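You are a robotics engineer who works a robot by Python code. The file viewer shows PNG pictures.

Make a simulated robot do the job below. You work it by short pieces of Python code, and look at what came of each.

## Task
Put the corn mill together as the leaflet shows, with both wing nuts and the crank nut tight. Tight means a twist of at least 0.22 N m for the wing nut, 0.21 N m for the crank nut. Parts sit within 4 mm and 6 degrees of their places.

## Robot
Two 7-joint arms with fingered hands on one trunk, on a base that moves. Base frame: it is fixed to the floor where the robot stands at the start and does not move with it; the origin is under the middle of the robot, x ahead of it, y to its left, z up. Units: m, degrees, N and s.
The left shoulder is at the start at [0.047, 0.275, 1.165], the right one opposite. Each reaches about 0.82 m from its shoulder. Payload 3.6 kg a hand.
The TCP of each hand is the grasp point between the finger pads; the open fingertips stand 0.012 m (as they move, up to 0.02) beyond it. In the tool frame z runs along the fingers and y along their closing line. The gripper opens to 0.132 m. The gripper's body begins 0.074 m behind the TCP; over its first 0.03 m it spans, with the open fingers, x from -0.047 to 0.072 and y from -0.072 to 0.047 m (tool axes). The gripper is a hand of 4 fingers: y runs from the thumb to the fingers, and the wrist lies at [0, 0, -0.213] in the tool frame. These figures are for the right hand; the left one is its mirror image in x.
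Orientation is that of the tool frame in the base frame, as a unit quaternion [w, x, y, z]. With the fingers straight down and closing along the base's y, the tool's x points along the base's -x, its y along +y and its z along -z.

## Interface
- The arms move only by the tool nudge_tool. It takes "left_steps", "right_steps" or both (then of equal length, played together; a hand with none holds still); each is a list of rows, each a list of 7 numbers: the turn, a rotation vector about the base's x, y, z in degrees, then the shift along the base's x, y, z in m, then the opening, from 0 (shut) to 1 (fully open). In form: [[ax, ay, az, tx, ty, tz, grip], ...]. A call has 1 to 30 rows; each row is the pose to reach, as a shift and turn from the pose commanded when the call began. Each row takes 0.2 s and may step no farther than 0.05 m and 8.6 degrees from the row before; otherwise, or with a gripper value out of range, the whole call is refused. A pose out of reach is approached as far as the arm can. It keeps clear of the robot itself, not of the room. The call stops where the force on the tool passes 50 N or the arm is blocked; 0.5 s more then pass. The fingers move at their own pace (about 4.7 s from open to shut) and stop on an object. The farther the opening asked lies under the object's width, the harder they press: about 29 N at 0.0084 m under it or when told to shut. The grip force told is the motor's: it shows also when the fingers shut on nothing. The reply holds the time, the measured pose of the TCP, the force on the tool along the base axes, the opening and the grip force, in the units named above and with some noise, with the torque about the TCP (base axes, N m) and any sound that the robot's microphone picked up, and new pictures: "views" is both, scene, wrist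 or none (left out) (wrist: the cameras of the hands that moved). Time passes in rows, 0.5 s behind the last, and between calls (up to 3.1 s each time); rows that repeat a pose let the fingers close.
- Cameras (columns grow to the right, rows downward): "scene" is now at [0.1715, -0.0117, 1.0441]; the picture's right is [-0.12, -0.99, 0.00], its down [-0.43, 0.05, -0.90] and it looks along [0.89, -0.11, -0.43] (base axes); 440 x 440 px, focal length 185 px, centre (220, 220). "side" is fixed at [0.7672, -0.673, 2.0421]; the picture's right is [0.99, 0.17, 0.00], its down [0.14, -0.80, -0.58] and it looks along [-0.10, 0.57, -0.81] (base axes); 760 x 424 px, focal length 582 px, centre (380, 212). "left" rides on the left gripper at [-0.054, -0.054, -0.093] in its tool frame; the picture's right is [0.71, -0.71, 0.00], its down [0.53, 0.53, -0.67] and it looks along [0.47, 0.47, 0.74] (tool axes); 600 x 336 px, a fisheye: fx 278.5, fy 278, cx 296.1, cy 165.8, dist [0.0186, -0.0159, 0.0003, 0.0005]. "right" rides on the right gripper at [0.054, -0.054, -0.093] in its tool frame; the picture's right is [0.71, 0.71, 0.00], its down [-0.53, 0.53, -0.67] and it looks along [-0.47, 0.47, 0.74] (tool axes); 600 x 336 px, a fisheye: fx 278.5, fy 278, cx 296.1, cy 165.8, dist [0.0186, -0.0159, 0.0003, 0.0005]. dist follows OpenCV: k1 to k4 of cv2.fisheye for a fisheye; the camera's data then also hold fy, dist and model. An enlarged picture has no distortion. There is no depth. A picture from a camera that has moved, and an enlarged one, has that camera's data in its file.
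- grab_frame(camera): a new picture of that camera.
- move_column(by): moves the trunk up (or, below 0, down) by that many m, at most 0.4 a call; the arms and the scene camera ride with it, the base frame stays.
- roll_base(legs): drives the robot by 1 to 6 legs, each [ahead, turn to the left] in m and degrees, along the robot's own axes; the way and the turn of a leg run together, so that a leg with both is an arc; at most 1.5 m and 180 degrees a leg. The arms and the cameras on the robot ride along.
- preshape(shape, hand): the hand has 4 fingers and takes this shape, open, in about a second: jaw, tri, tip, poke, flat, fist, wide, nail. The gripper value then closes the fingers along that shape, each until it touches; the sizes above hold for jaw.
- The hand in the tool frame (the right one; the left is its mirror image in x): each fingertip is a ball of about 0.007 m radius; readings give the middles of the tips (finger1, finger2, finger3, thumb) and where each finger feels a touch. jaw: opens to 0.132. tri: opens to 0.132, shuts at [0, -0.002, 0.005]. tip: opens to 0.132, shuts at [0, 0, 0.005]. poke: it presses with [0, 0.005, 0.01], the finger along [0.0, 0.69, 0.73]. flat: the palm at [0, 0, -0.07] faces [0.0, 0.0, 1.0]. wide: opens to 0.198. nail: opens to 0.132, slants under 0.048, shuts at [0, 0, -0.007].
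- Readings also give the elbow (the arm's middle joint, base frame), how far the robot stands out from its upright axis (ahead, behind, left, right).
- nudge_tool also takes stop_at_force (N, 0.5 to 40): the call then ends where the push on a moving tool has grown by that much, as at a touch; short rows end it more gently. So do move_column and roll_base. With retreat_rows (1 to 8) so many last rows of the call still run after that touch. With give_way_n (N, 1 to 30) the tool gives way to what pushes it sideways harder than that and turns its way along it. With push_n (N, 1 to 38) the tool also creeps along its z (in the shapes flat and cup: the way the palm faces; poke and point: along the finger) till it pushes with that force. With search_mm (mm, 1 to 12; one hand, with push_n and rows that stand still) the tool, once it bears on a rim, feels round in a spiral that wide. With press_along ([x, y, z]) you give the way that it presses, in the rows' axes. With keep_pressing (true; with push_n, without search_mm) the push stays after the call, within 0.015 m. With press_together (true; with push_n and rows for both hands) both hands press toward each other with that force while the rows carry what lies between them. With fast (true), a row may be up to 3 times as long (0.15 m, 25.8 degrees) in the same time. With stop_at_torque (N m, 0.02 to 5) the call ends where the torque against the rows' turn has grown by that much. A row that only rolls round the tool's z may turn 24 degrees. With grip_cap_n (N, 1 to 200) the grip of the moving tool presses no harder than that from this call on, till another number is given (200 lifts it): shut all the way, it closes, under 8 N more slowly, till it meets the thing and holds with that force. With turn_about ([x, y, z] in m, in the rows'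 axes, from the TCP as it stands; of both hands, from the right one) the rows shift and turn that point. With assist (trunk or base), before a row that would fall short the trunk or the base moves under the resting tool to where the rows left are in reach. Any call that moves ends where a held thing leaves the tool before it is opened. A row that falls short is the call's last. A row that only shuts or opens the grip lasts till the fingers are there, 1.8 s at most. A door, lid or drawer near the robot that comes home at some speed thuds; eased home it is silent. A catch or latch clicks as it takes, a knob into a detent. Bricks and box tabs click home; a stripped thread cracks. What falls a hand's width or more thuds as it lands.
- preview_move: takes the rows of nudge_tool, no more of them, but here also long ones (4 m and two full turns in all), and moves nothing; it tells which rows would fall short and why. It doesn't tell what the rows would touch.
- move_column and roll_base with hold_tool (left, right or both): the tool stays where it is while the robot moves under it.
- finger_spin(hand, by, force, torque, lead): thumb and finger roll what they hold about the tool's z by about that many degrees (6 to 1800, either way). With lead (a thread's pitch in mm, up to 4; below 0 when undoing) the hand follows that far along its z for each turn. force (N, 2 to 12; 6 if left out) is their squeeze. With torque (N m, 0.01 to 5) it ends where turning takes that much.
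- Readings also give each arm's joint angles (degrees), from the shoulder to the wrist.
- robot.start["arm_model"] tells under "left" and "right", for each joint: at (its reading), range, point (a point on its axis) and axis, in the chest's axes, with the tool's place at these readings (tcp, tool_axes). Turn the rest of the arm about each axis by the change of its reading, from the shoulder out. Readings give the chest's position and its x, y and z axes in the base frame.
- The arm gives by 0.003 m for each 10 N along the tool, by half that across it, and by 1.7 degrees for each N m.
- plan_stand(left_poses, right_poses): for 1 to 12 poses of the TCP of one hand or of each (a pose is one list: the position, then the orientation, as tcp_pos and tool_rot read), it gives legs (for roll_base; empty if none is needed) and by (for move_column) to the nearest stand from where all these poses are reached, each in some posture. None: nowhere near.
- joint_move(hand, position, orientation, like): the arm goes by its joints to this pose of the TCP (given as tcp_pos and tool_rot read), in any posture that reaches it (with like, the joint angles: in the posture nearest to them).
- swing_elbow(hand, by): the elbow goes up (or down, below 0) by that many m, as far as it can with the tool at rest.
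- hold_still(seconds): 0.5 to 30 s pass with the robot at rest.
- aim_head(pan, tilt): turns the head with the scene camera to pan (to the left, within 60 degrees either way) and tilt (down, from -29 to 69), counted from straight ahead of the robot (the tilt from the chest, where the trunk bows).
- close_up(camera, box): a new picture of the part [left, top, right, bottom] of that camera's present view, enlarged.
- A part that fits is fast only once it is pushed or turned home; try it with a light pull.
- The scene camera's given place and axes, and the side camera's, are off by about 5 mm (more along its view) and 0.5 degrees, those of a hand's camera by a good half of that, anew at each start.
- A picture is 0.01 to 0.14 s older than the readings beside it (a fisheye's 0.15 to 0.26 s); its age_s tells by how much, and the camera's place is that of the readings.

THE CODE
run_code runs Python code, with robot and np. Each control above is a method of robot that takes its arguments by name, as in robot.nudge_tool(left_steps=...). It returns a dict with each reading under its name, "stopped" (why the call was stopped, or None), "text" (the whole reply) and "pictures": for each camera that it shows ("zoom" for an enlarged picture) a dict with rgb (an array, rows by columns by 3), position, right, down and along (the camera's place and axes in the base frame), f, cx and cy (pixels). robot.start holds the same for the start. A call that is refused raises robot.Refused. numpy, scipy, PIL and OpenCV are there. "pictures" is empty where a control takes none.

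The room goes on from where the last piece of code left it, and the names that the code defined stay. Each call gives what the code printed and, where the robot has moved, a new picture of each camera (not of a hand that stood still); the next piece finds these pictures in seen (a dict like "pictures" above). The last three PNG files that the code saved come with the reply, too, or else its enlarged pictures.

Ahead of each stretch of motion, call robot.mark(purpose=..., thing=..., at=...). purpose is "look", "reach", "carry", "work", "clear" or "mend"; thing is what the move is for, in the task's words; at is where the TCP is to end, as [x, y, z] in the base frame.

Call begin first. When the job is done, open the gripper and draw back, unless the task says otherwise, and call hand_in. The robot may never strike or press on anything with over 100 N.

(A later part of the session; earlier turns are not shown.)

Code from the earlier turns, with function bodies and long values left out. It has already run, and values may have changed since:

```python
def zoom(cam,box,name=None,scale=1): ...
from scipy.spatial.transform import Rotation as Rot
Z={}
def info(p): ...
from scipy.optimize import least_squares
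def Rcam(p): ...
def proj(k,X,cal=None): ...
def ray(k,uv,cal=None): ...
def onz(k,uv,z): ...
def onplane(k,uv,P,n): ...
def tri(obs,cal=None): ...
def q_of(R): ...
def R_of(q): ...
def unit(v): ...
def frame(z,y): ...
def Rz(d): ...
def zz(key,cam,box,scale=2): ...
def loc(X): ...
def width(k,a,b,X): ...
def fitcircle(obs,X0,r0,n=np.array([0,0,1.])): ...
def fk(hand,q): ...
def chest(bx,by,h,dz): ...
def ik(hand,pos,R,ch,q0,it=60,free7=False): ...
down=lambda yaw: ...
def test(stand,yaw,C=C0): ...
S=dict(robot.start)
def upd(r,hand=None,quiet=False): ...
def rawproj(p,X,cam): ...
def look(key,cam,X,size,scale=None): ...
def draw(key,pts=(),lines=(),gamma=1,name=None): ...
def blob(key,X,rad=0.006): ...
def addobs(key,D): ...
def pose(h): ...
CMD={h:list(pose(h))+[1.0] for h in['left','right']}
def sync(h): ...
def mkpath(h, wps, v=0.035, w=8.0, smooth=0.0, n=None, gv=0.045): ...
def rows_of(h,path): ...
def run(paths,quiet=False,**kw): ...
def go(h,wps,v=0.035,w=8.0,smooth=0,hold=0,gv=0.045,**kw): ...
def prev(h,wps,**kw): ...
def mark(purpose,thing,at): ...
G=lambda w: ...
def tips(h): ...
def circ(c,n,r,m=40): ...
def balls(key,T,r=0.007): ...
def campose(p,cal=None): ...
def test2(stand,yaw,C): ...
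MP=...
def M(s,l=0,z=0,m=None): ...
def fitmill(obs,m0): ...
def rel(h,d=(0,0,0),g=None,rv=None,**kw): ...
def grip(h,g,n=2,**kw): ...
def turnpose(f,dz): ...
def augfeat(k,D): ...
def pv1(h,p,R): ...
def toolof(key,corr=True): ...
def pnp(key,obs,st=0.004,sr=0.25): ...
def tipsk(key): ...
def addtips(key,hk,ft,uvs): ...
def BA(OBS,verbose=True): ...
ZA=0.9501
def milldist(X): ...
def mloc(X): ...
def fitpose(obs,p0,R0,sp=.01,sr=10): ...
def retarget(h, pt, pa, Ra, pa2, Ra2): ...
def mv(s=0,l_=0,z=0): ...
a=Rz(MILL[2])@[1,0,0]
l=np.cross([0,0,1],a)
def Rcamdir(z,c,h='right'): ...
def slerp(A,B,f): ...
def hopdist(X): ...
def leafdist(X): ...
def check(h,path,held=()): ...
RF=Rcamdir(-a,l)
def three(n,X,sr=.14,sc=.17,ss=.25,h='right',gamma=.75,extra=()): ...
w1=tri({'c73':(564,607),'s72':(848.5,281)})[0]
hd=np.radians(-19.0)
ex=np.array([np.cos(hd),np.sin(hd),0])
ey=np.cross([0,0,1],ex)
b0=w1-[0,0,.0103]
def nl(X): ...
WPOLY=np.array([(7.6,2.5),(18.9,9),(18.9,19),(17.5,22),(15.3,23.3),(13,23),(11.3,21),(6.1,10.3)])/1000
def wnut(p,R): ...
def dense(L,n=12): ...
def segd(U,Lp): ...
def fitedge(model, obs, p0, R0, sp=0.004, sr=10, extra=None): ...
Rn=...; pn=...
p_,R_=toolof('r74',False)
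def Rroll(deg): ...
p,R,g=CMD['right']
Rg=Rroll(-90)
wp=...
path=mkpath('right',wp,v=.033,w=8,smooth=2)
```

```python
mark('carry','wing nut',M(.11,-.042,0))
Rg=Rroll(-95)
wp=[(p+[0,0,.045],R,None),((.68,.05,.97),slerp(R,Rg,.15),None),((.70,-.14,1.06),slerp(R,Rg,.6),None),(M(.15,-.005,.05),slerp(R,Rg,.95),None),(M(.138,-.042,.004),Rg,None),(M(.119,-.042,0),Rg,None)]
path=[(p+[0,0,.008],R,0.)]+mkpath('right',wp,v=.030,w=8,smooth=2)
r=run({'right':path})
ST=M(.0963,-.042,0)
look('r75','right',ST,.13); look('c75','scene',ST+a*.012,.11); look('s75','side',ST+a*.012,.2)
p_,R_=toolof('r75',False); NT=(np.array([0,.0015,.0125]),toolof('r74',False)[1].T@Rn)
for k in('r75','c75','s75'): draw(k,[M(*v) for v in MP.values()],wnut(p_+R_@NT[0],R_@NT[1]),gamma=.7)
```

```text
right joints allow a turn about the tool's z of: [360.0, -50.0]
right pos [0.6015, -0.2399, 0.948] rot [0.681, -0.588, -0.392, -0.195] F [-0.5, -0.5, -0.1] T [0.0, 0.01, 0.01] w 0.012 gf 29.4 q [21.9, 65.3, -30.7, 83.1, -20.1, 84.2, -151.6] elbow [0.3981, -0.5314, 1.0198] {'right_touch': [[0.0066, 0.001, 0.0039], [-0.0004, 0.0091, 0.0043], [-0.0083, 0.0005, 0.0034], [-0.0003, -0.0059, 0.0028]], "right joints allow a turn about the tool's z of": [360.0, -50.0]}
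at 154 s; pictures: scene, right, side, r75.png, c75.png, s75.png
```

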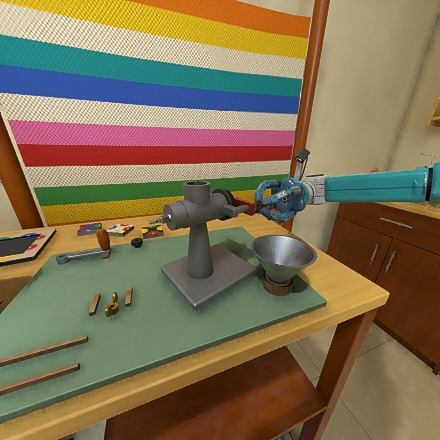

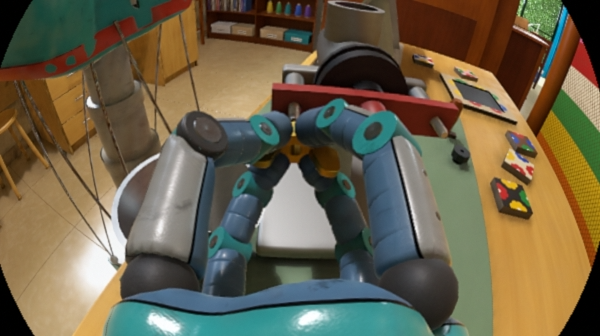

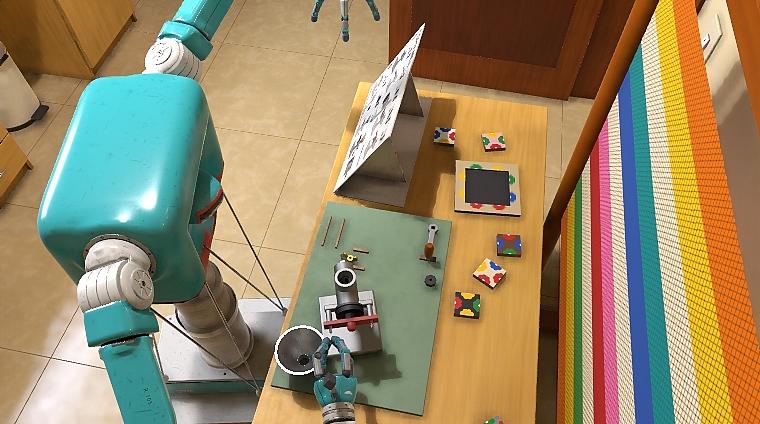

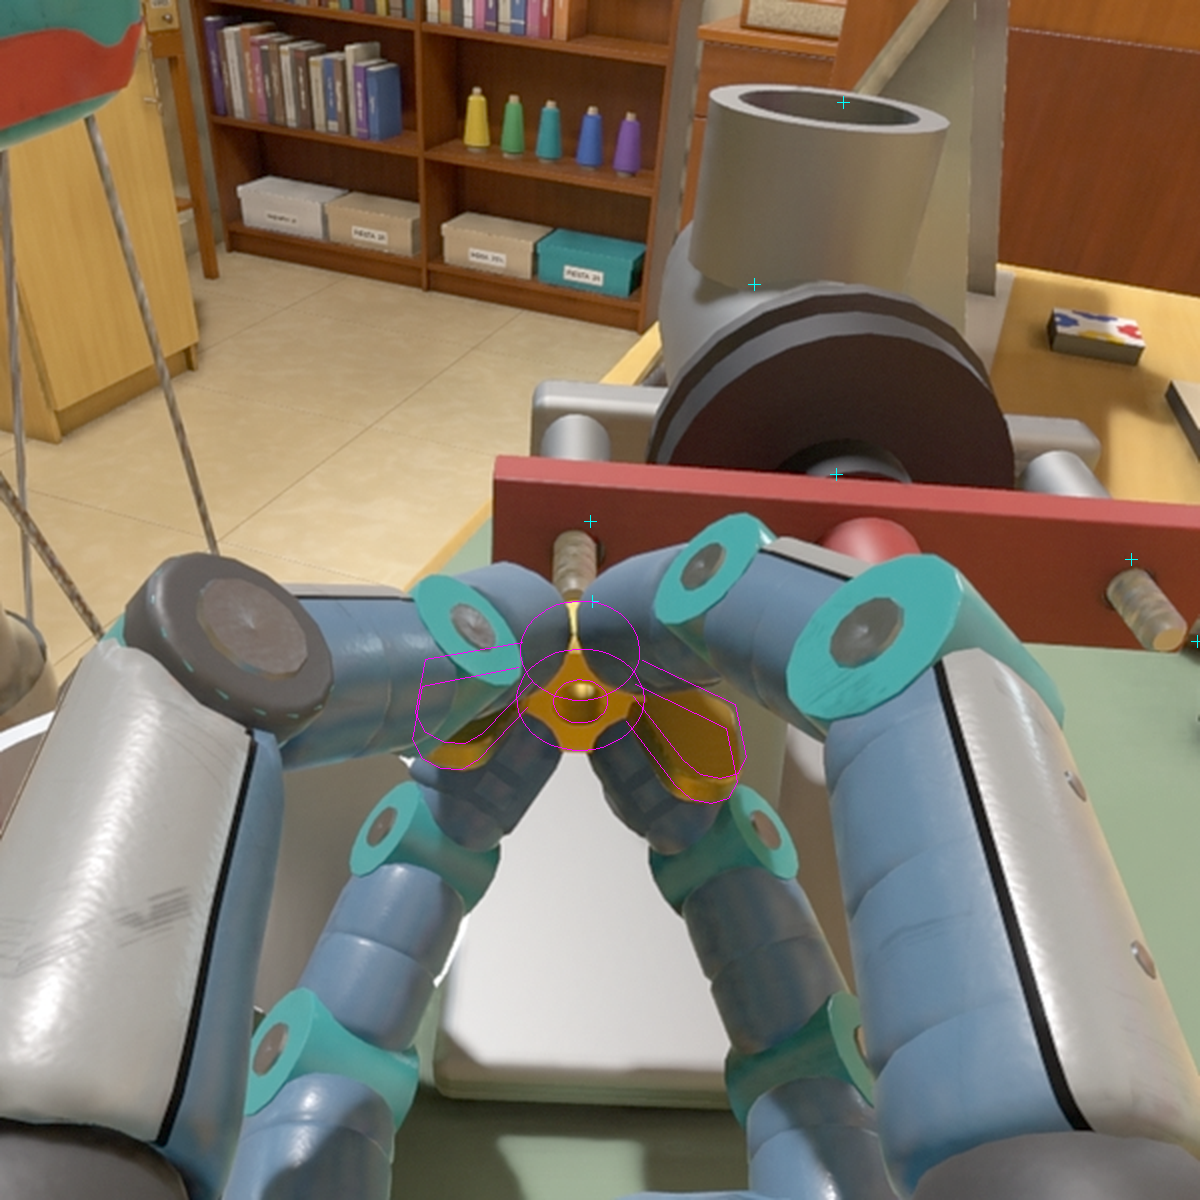

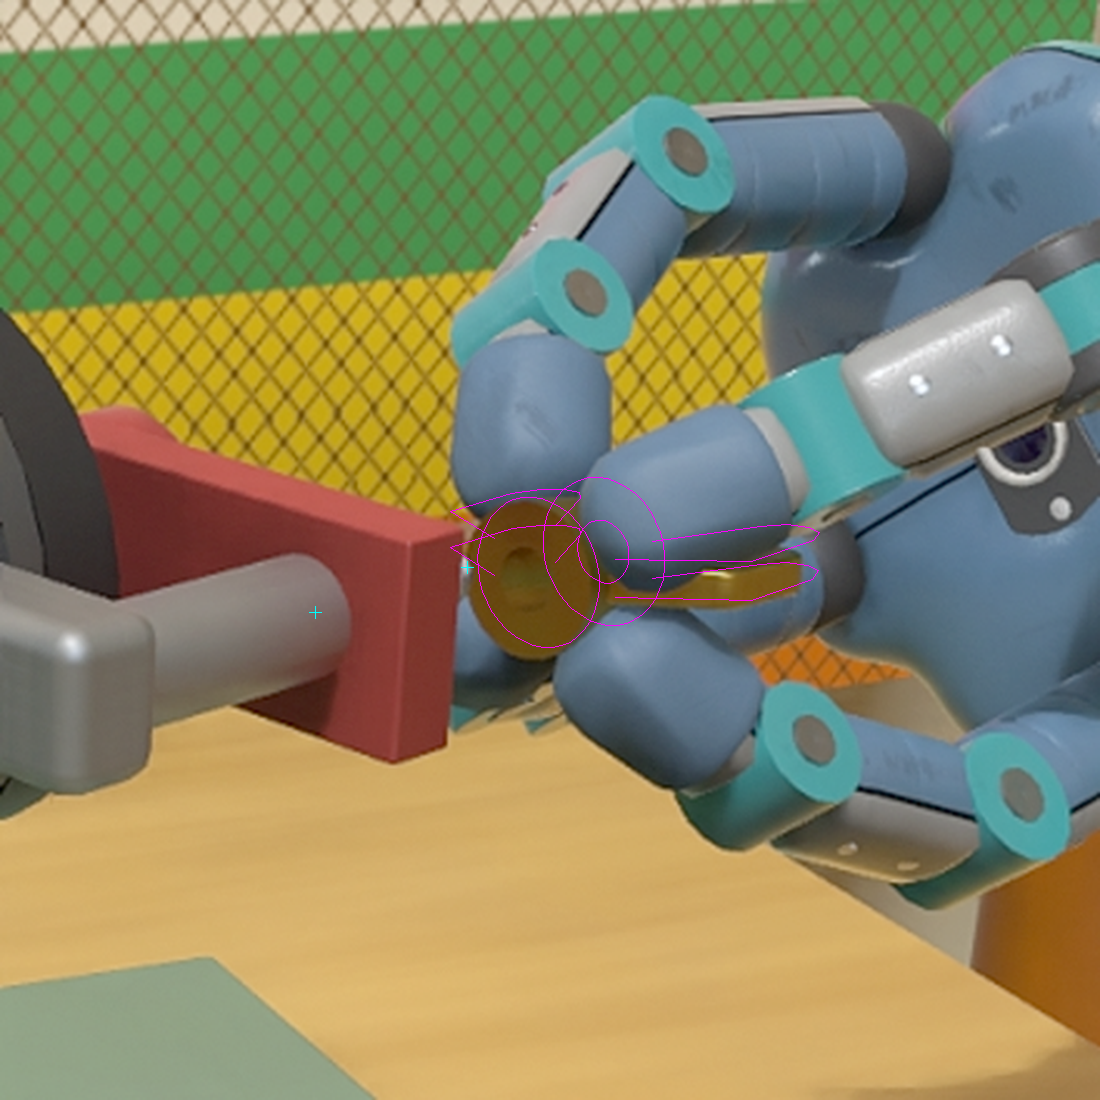

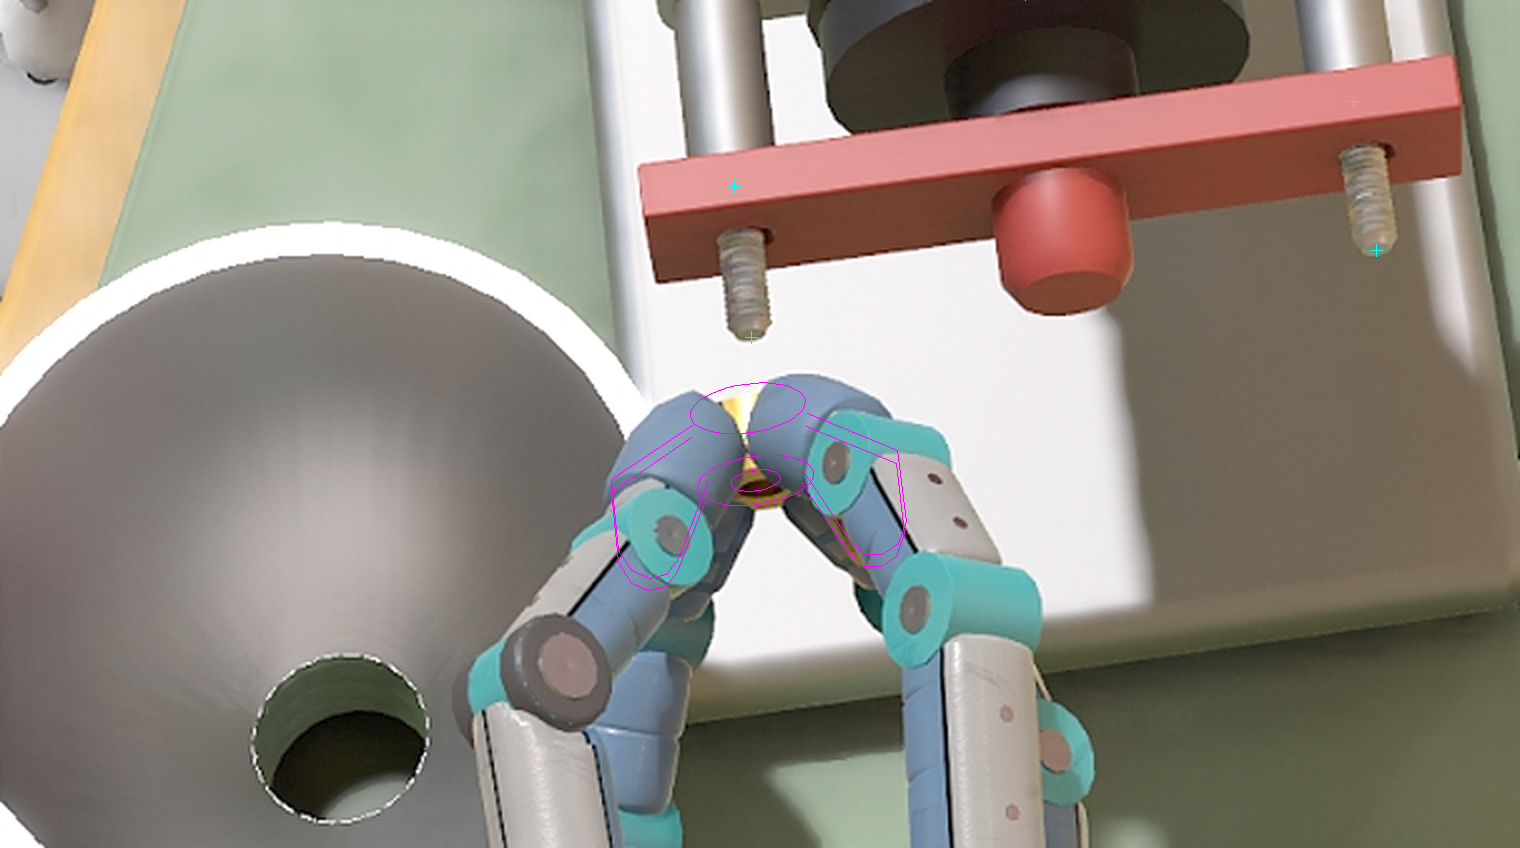

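```python
print(mloc(onz('s75',(749,333),ZA)),mloc(onz('s75',(1375,247),ZA)))
SR=onz('s75',(749,333),ZA); SL=onz('s75',(1375,247),ZA)
pnp('r75',[(M(0,0,.0455),(828,108)),(SL,(1169,637)),(SR-a*.0137,(575,551)),(SL-a*.0137,(1131,589))])
pt,Rt=toolof('r75'); print('tool',mloc(pt),mloc(CMD['right'][0]),np.degrees(Rot.from_matrix(Rt@CMD['right'][1].T).as_rotvec()))
pa,Ra=fitpose([('r75',(0,0,.0103),(579,701)),('c75',(0,0,0),(528,578)),('s75',(0,0,.0103),(760,488))],pt+Rt@NT[0],Rt@NT[1],sr=.4)
print(mloc(pa),Rt.T@(pa-pt),np.degrees(Ra[:,2]@np.array([l,[0,0,1]]).T))
stl=[circ(X-a*d,a,r_) for X in(SR,SL) for d,r_ in((0,.002),(.0015,.003),(.0137,.003),(.0217,.0055))]
look('c76','scene',SR+a*.006,.055); look('r76','right',SR+a*.015,.05); Z['r76']['grp']='Gr75'
for k in('r76','c76','s75'): draw(k,[],wnut(pa,Ra)+stl+[circ(pa,Ra[:,2],.00325)],gamma=.7)
```

```text
[ 95.6 -42.3   0. ] [95.7 41.9  0. ]
pnp r75 [ 2.3 -0.8  1.6] [-0.09  0.01 -0.06] res [-0.   0.2  0.2  0.4 -0.1 -0.2 -0.1 -0.3]
tool [119.5 -42.8   0.5] [119. -42.   0.] [-0.0146  0.4216 -0.4777]
fit res [-0.9  0.6  0.1 -0.2  0.5 -0.9]
[105.3 -42.5  -2.6] [-0.0022  0.0021  0.0142] [0.0397 1.012 ]
at 154 s; pictures: r76.png, c76.png, s75.png
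```

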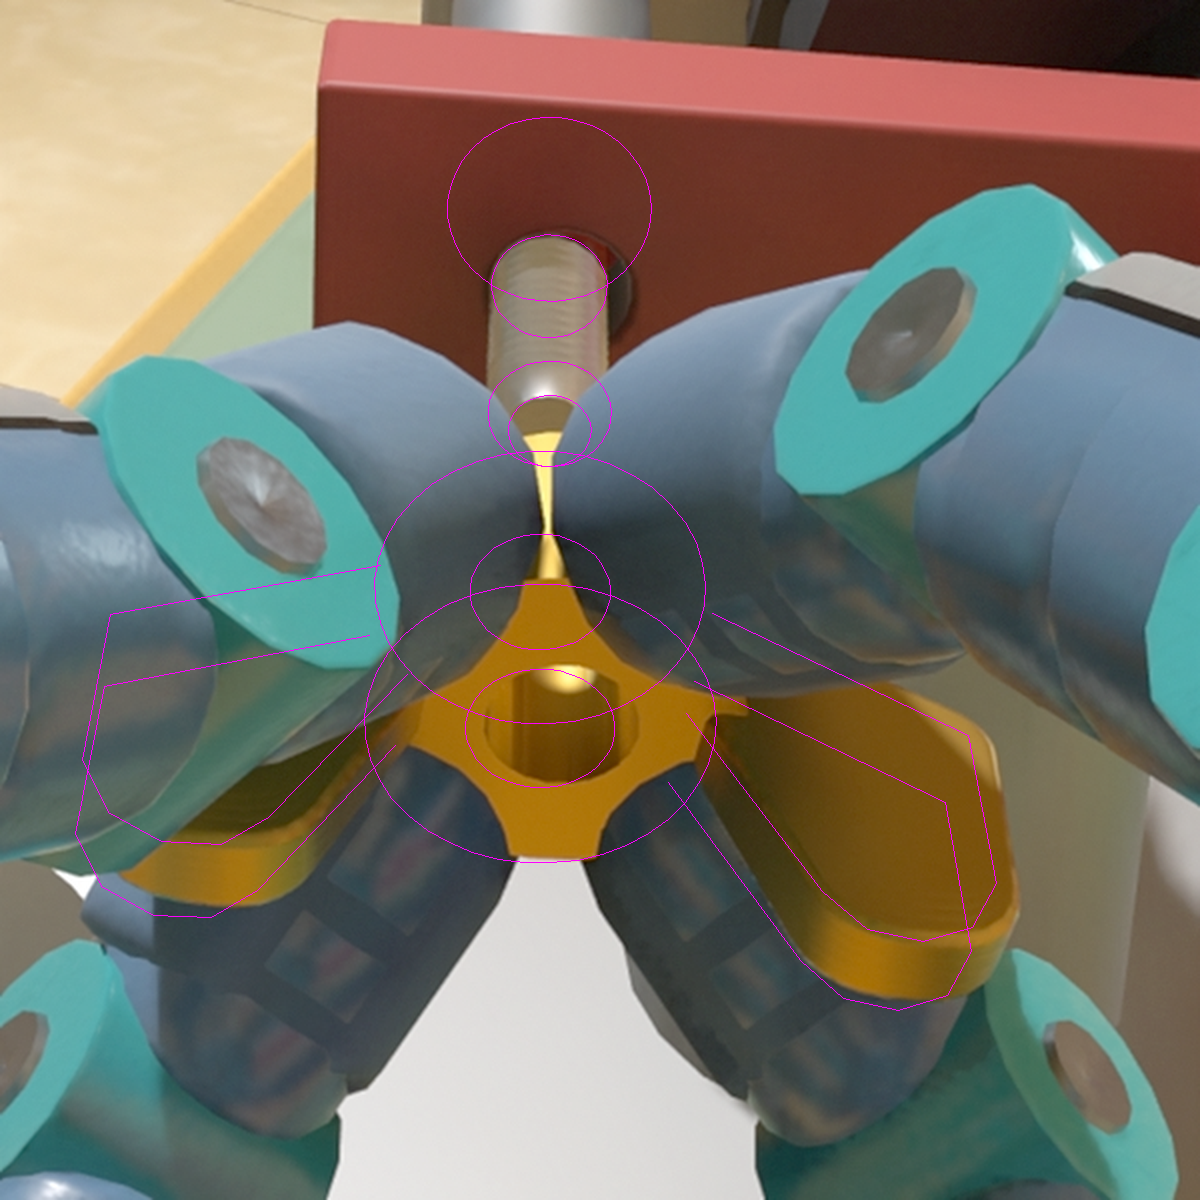

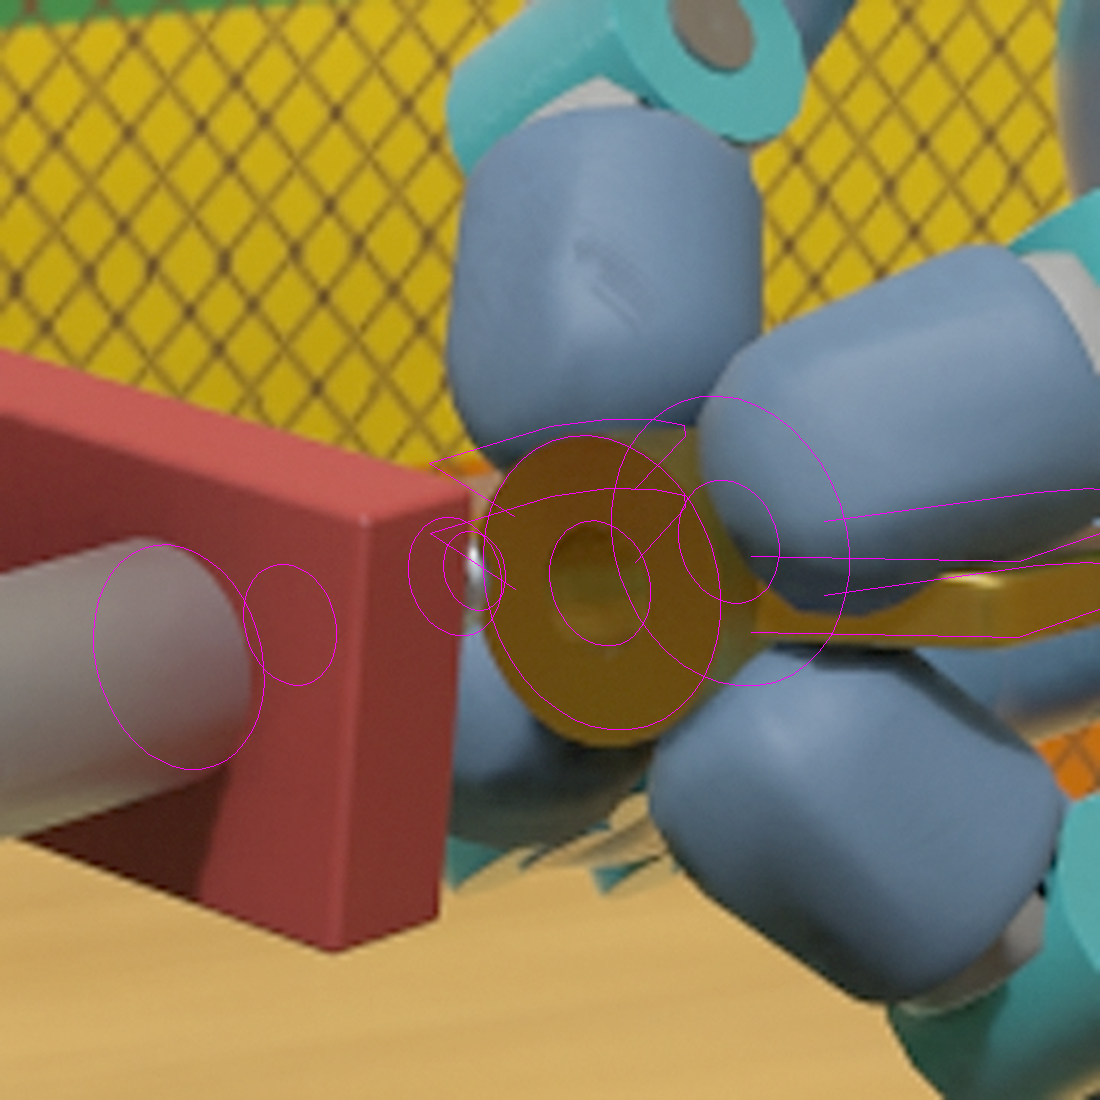

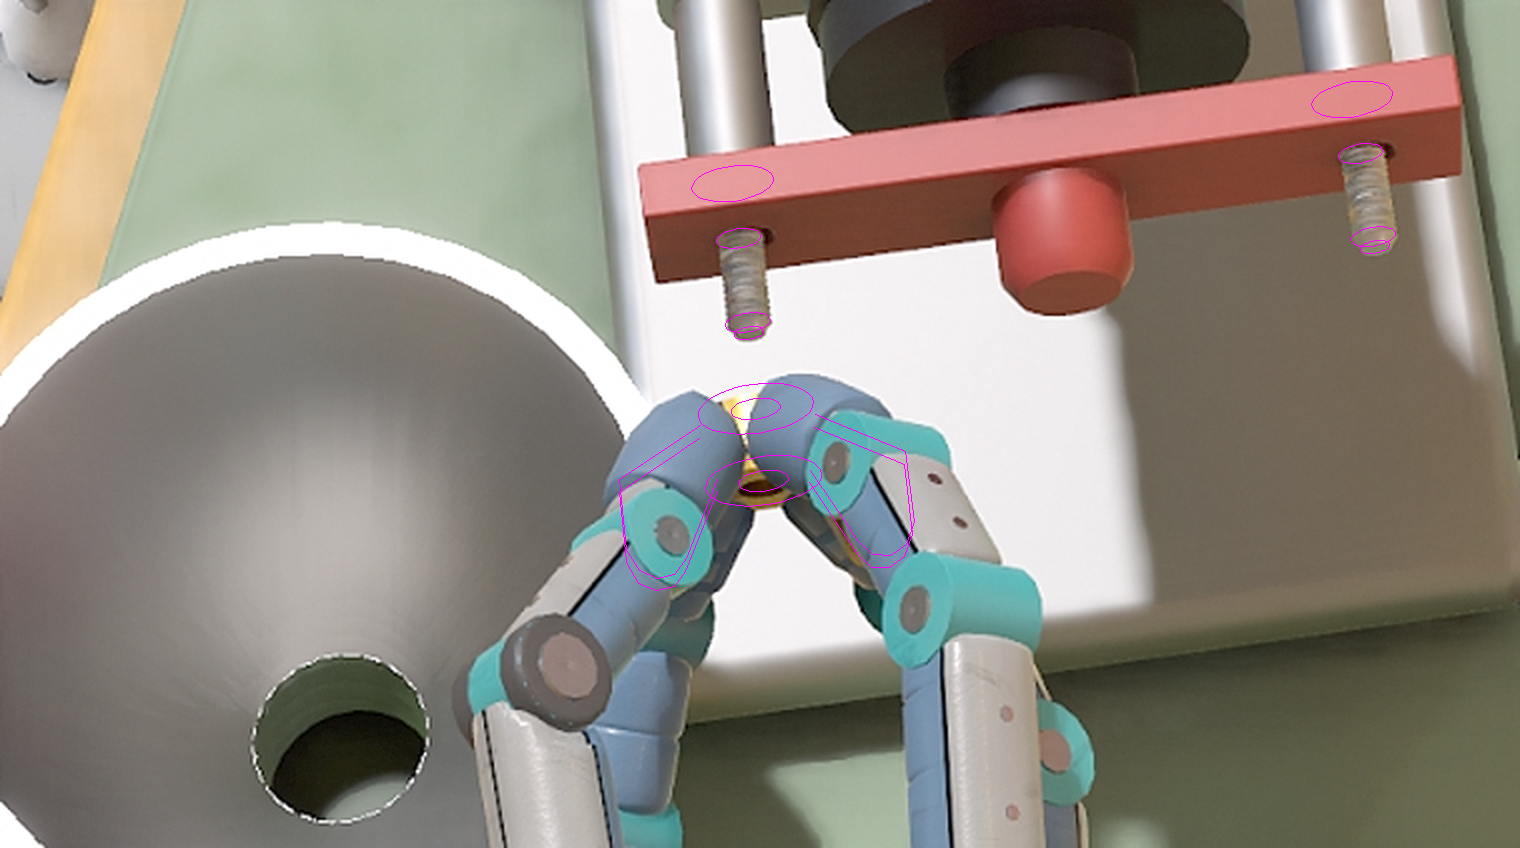

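```python
r=robot.grab_frame(camera='right'); print([k for k in r])
def avg(h,n=25):
    rs=[robot.grab_frame(camera='scene') for _ in range(n)]
    out={}
    for k in('tcp_pos','fingertips','ft_force','ft_torque','touch','joint angles'):
        try: out[k]=np.mean([np.array(r[h+'_'+k],float) for r in rs],0)
        except Exception as e: pass
    return out
if 'right_fingertips' in r: print(avg('right',12))
```

```text
['stopped', 'text', 'taken', 'pictures']
at 154 s; pictures: none, as the robot has not moved
```

```python
T=np.array([[.0105,0,.0043],[0,.012,.0045],[-.0107,0,.004],[0,-.009,.004]]); print(S['right_fingertips'])
TW=pt+T@Rt.T
for k in('r76','c76','s75'): draw(k,list(TW),balls(k,TW),gamma=.7)
```

```text
[[0.0108, 0.0, 0.0046], [0.0, 0.012, 0.0047], [-0.0102, 0.0001, 0.0036], [-0.0004, -0.0101, 0.0037]]
at 154 s; pictures: r76.png, c76.png, s75.png
```

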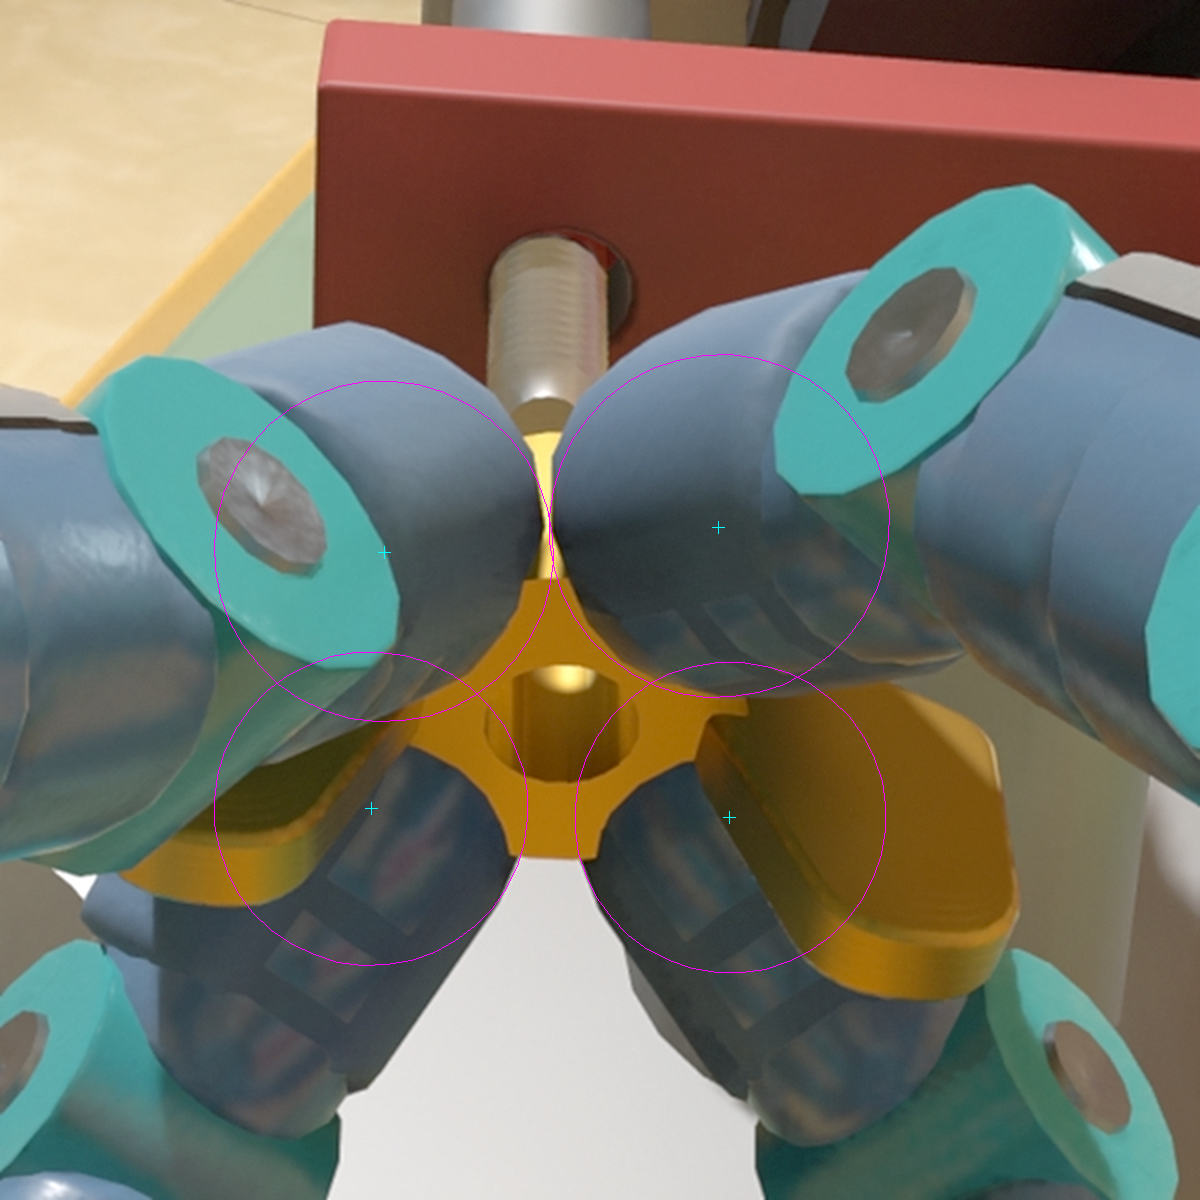

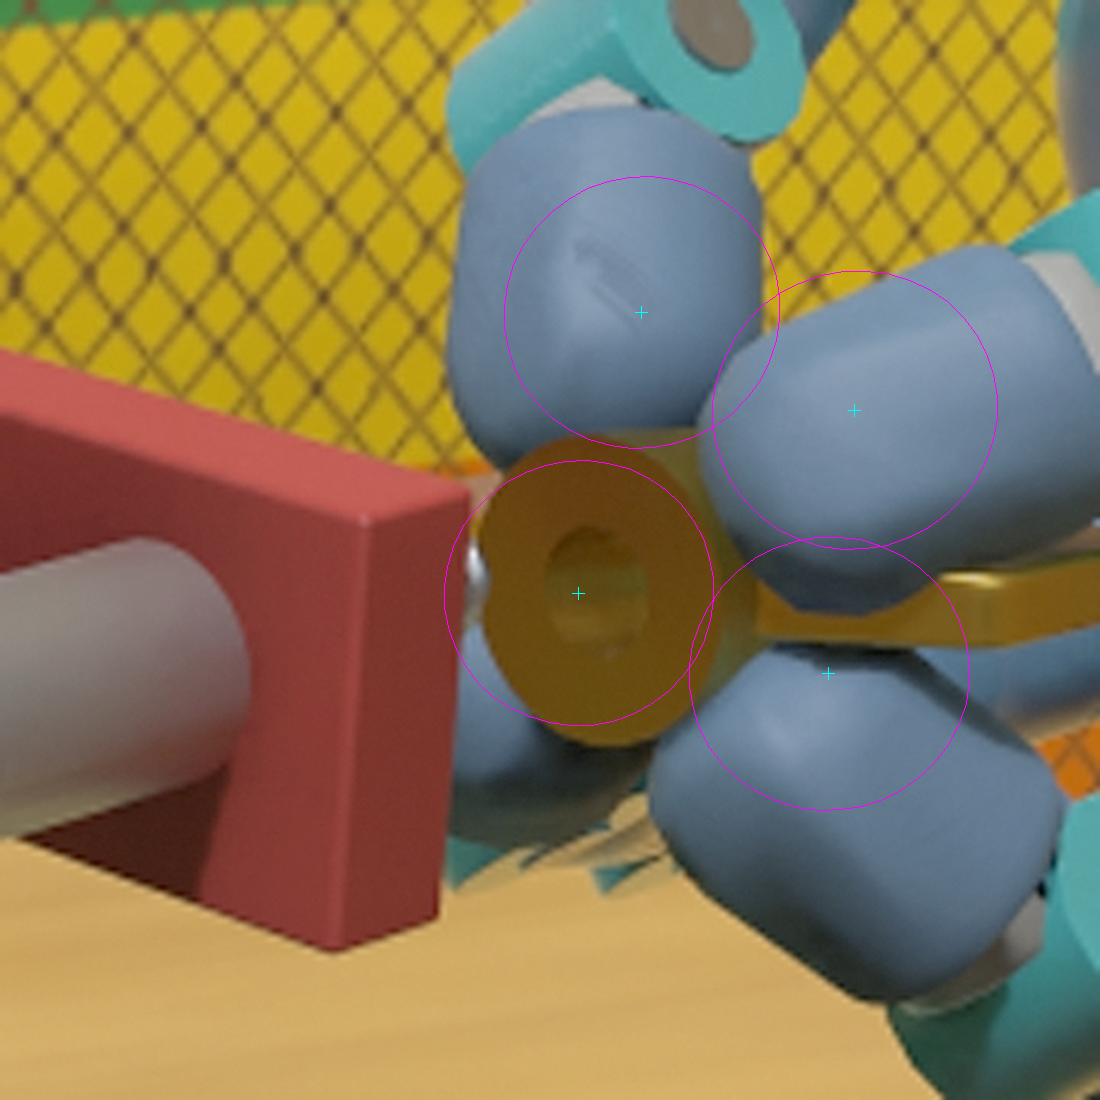

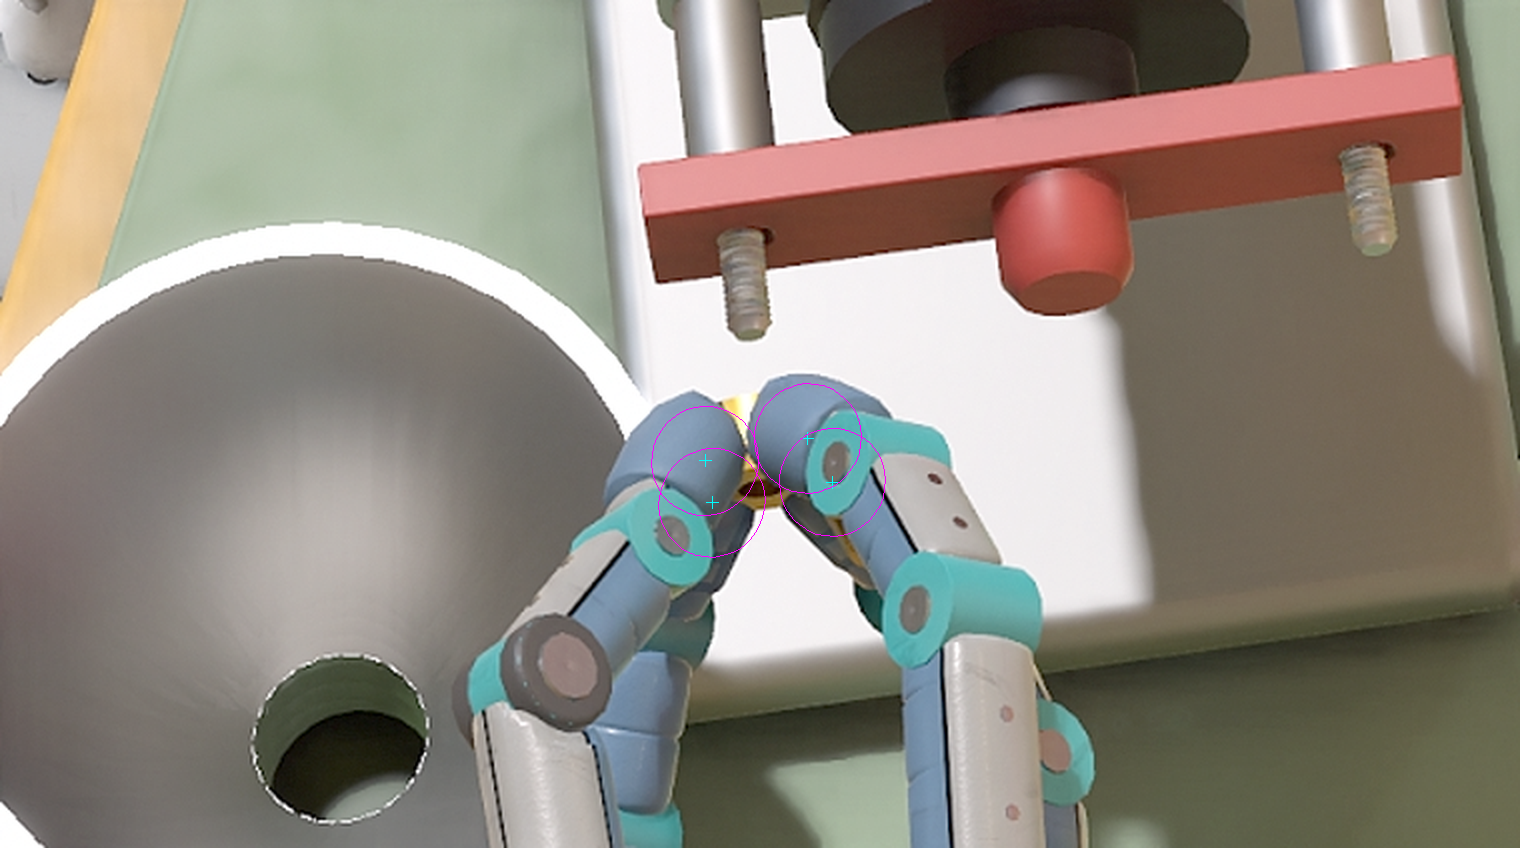

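```python
p,R,g=CMD['right']; p0ref=p.copy()
R1=Rot.from_rotvec(np.radians([0,-.2,.3])).as_matrix()@R
mark('carry','wing nut',p+mv(-12,-.6,3))
path=[(p+mv(-d,-.6,3.0),R1,0.) for d in(3,6,8,9.5,10.7,11.7,12.7,13.7,14.7,15.7,16.7)]
before=np.array(S['right_tcp_pos'])
r=run({'right':path},stop_at_force=2.5)
print(mloc(S['right_tcp_pos'])-mloc(before))
look('c77','scene',SR+a*.006,.055); look('r77','right',SR+a*.006,.05); look('s77','side',ST+a*.012,.2)
for k in('r77','c77','s77'): draw(k,[],(wnut(SR,Ra) if k[0]!='r' else []),gamma=.7)
```

```text
right joints allow a turn about the tool's z of: [360.0, -50.0]
right pos [0.5968, -0.2234, 0.9532] rot [0.678, -0.589, -0.394, -0.197] F [-0.5, 0.4, -0.9] T [-0.01, -0.02, 0.01] w 0.0121 gf 29.0 q [21.7, 65.2, -30.5, 86.4, -20.8, 81.1, -150.6] elbow [0.3982, -0.531, 1.0194] {'right_touch': [[0.0074, 0.001, 0.0035], [0.0008, 0.0092, 0.0041], [-0.0078, 0.0006, 0.004], [0.0004, -0.0071, 0.0034]], "right joints allow a turn about the tool's z of": [360.0, -50.0]}
[-17.1   0.6   5.2]
at 157 s; pictures: scene, right, side, r77.png, c77.png, s77.png
```

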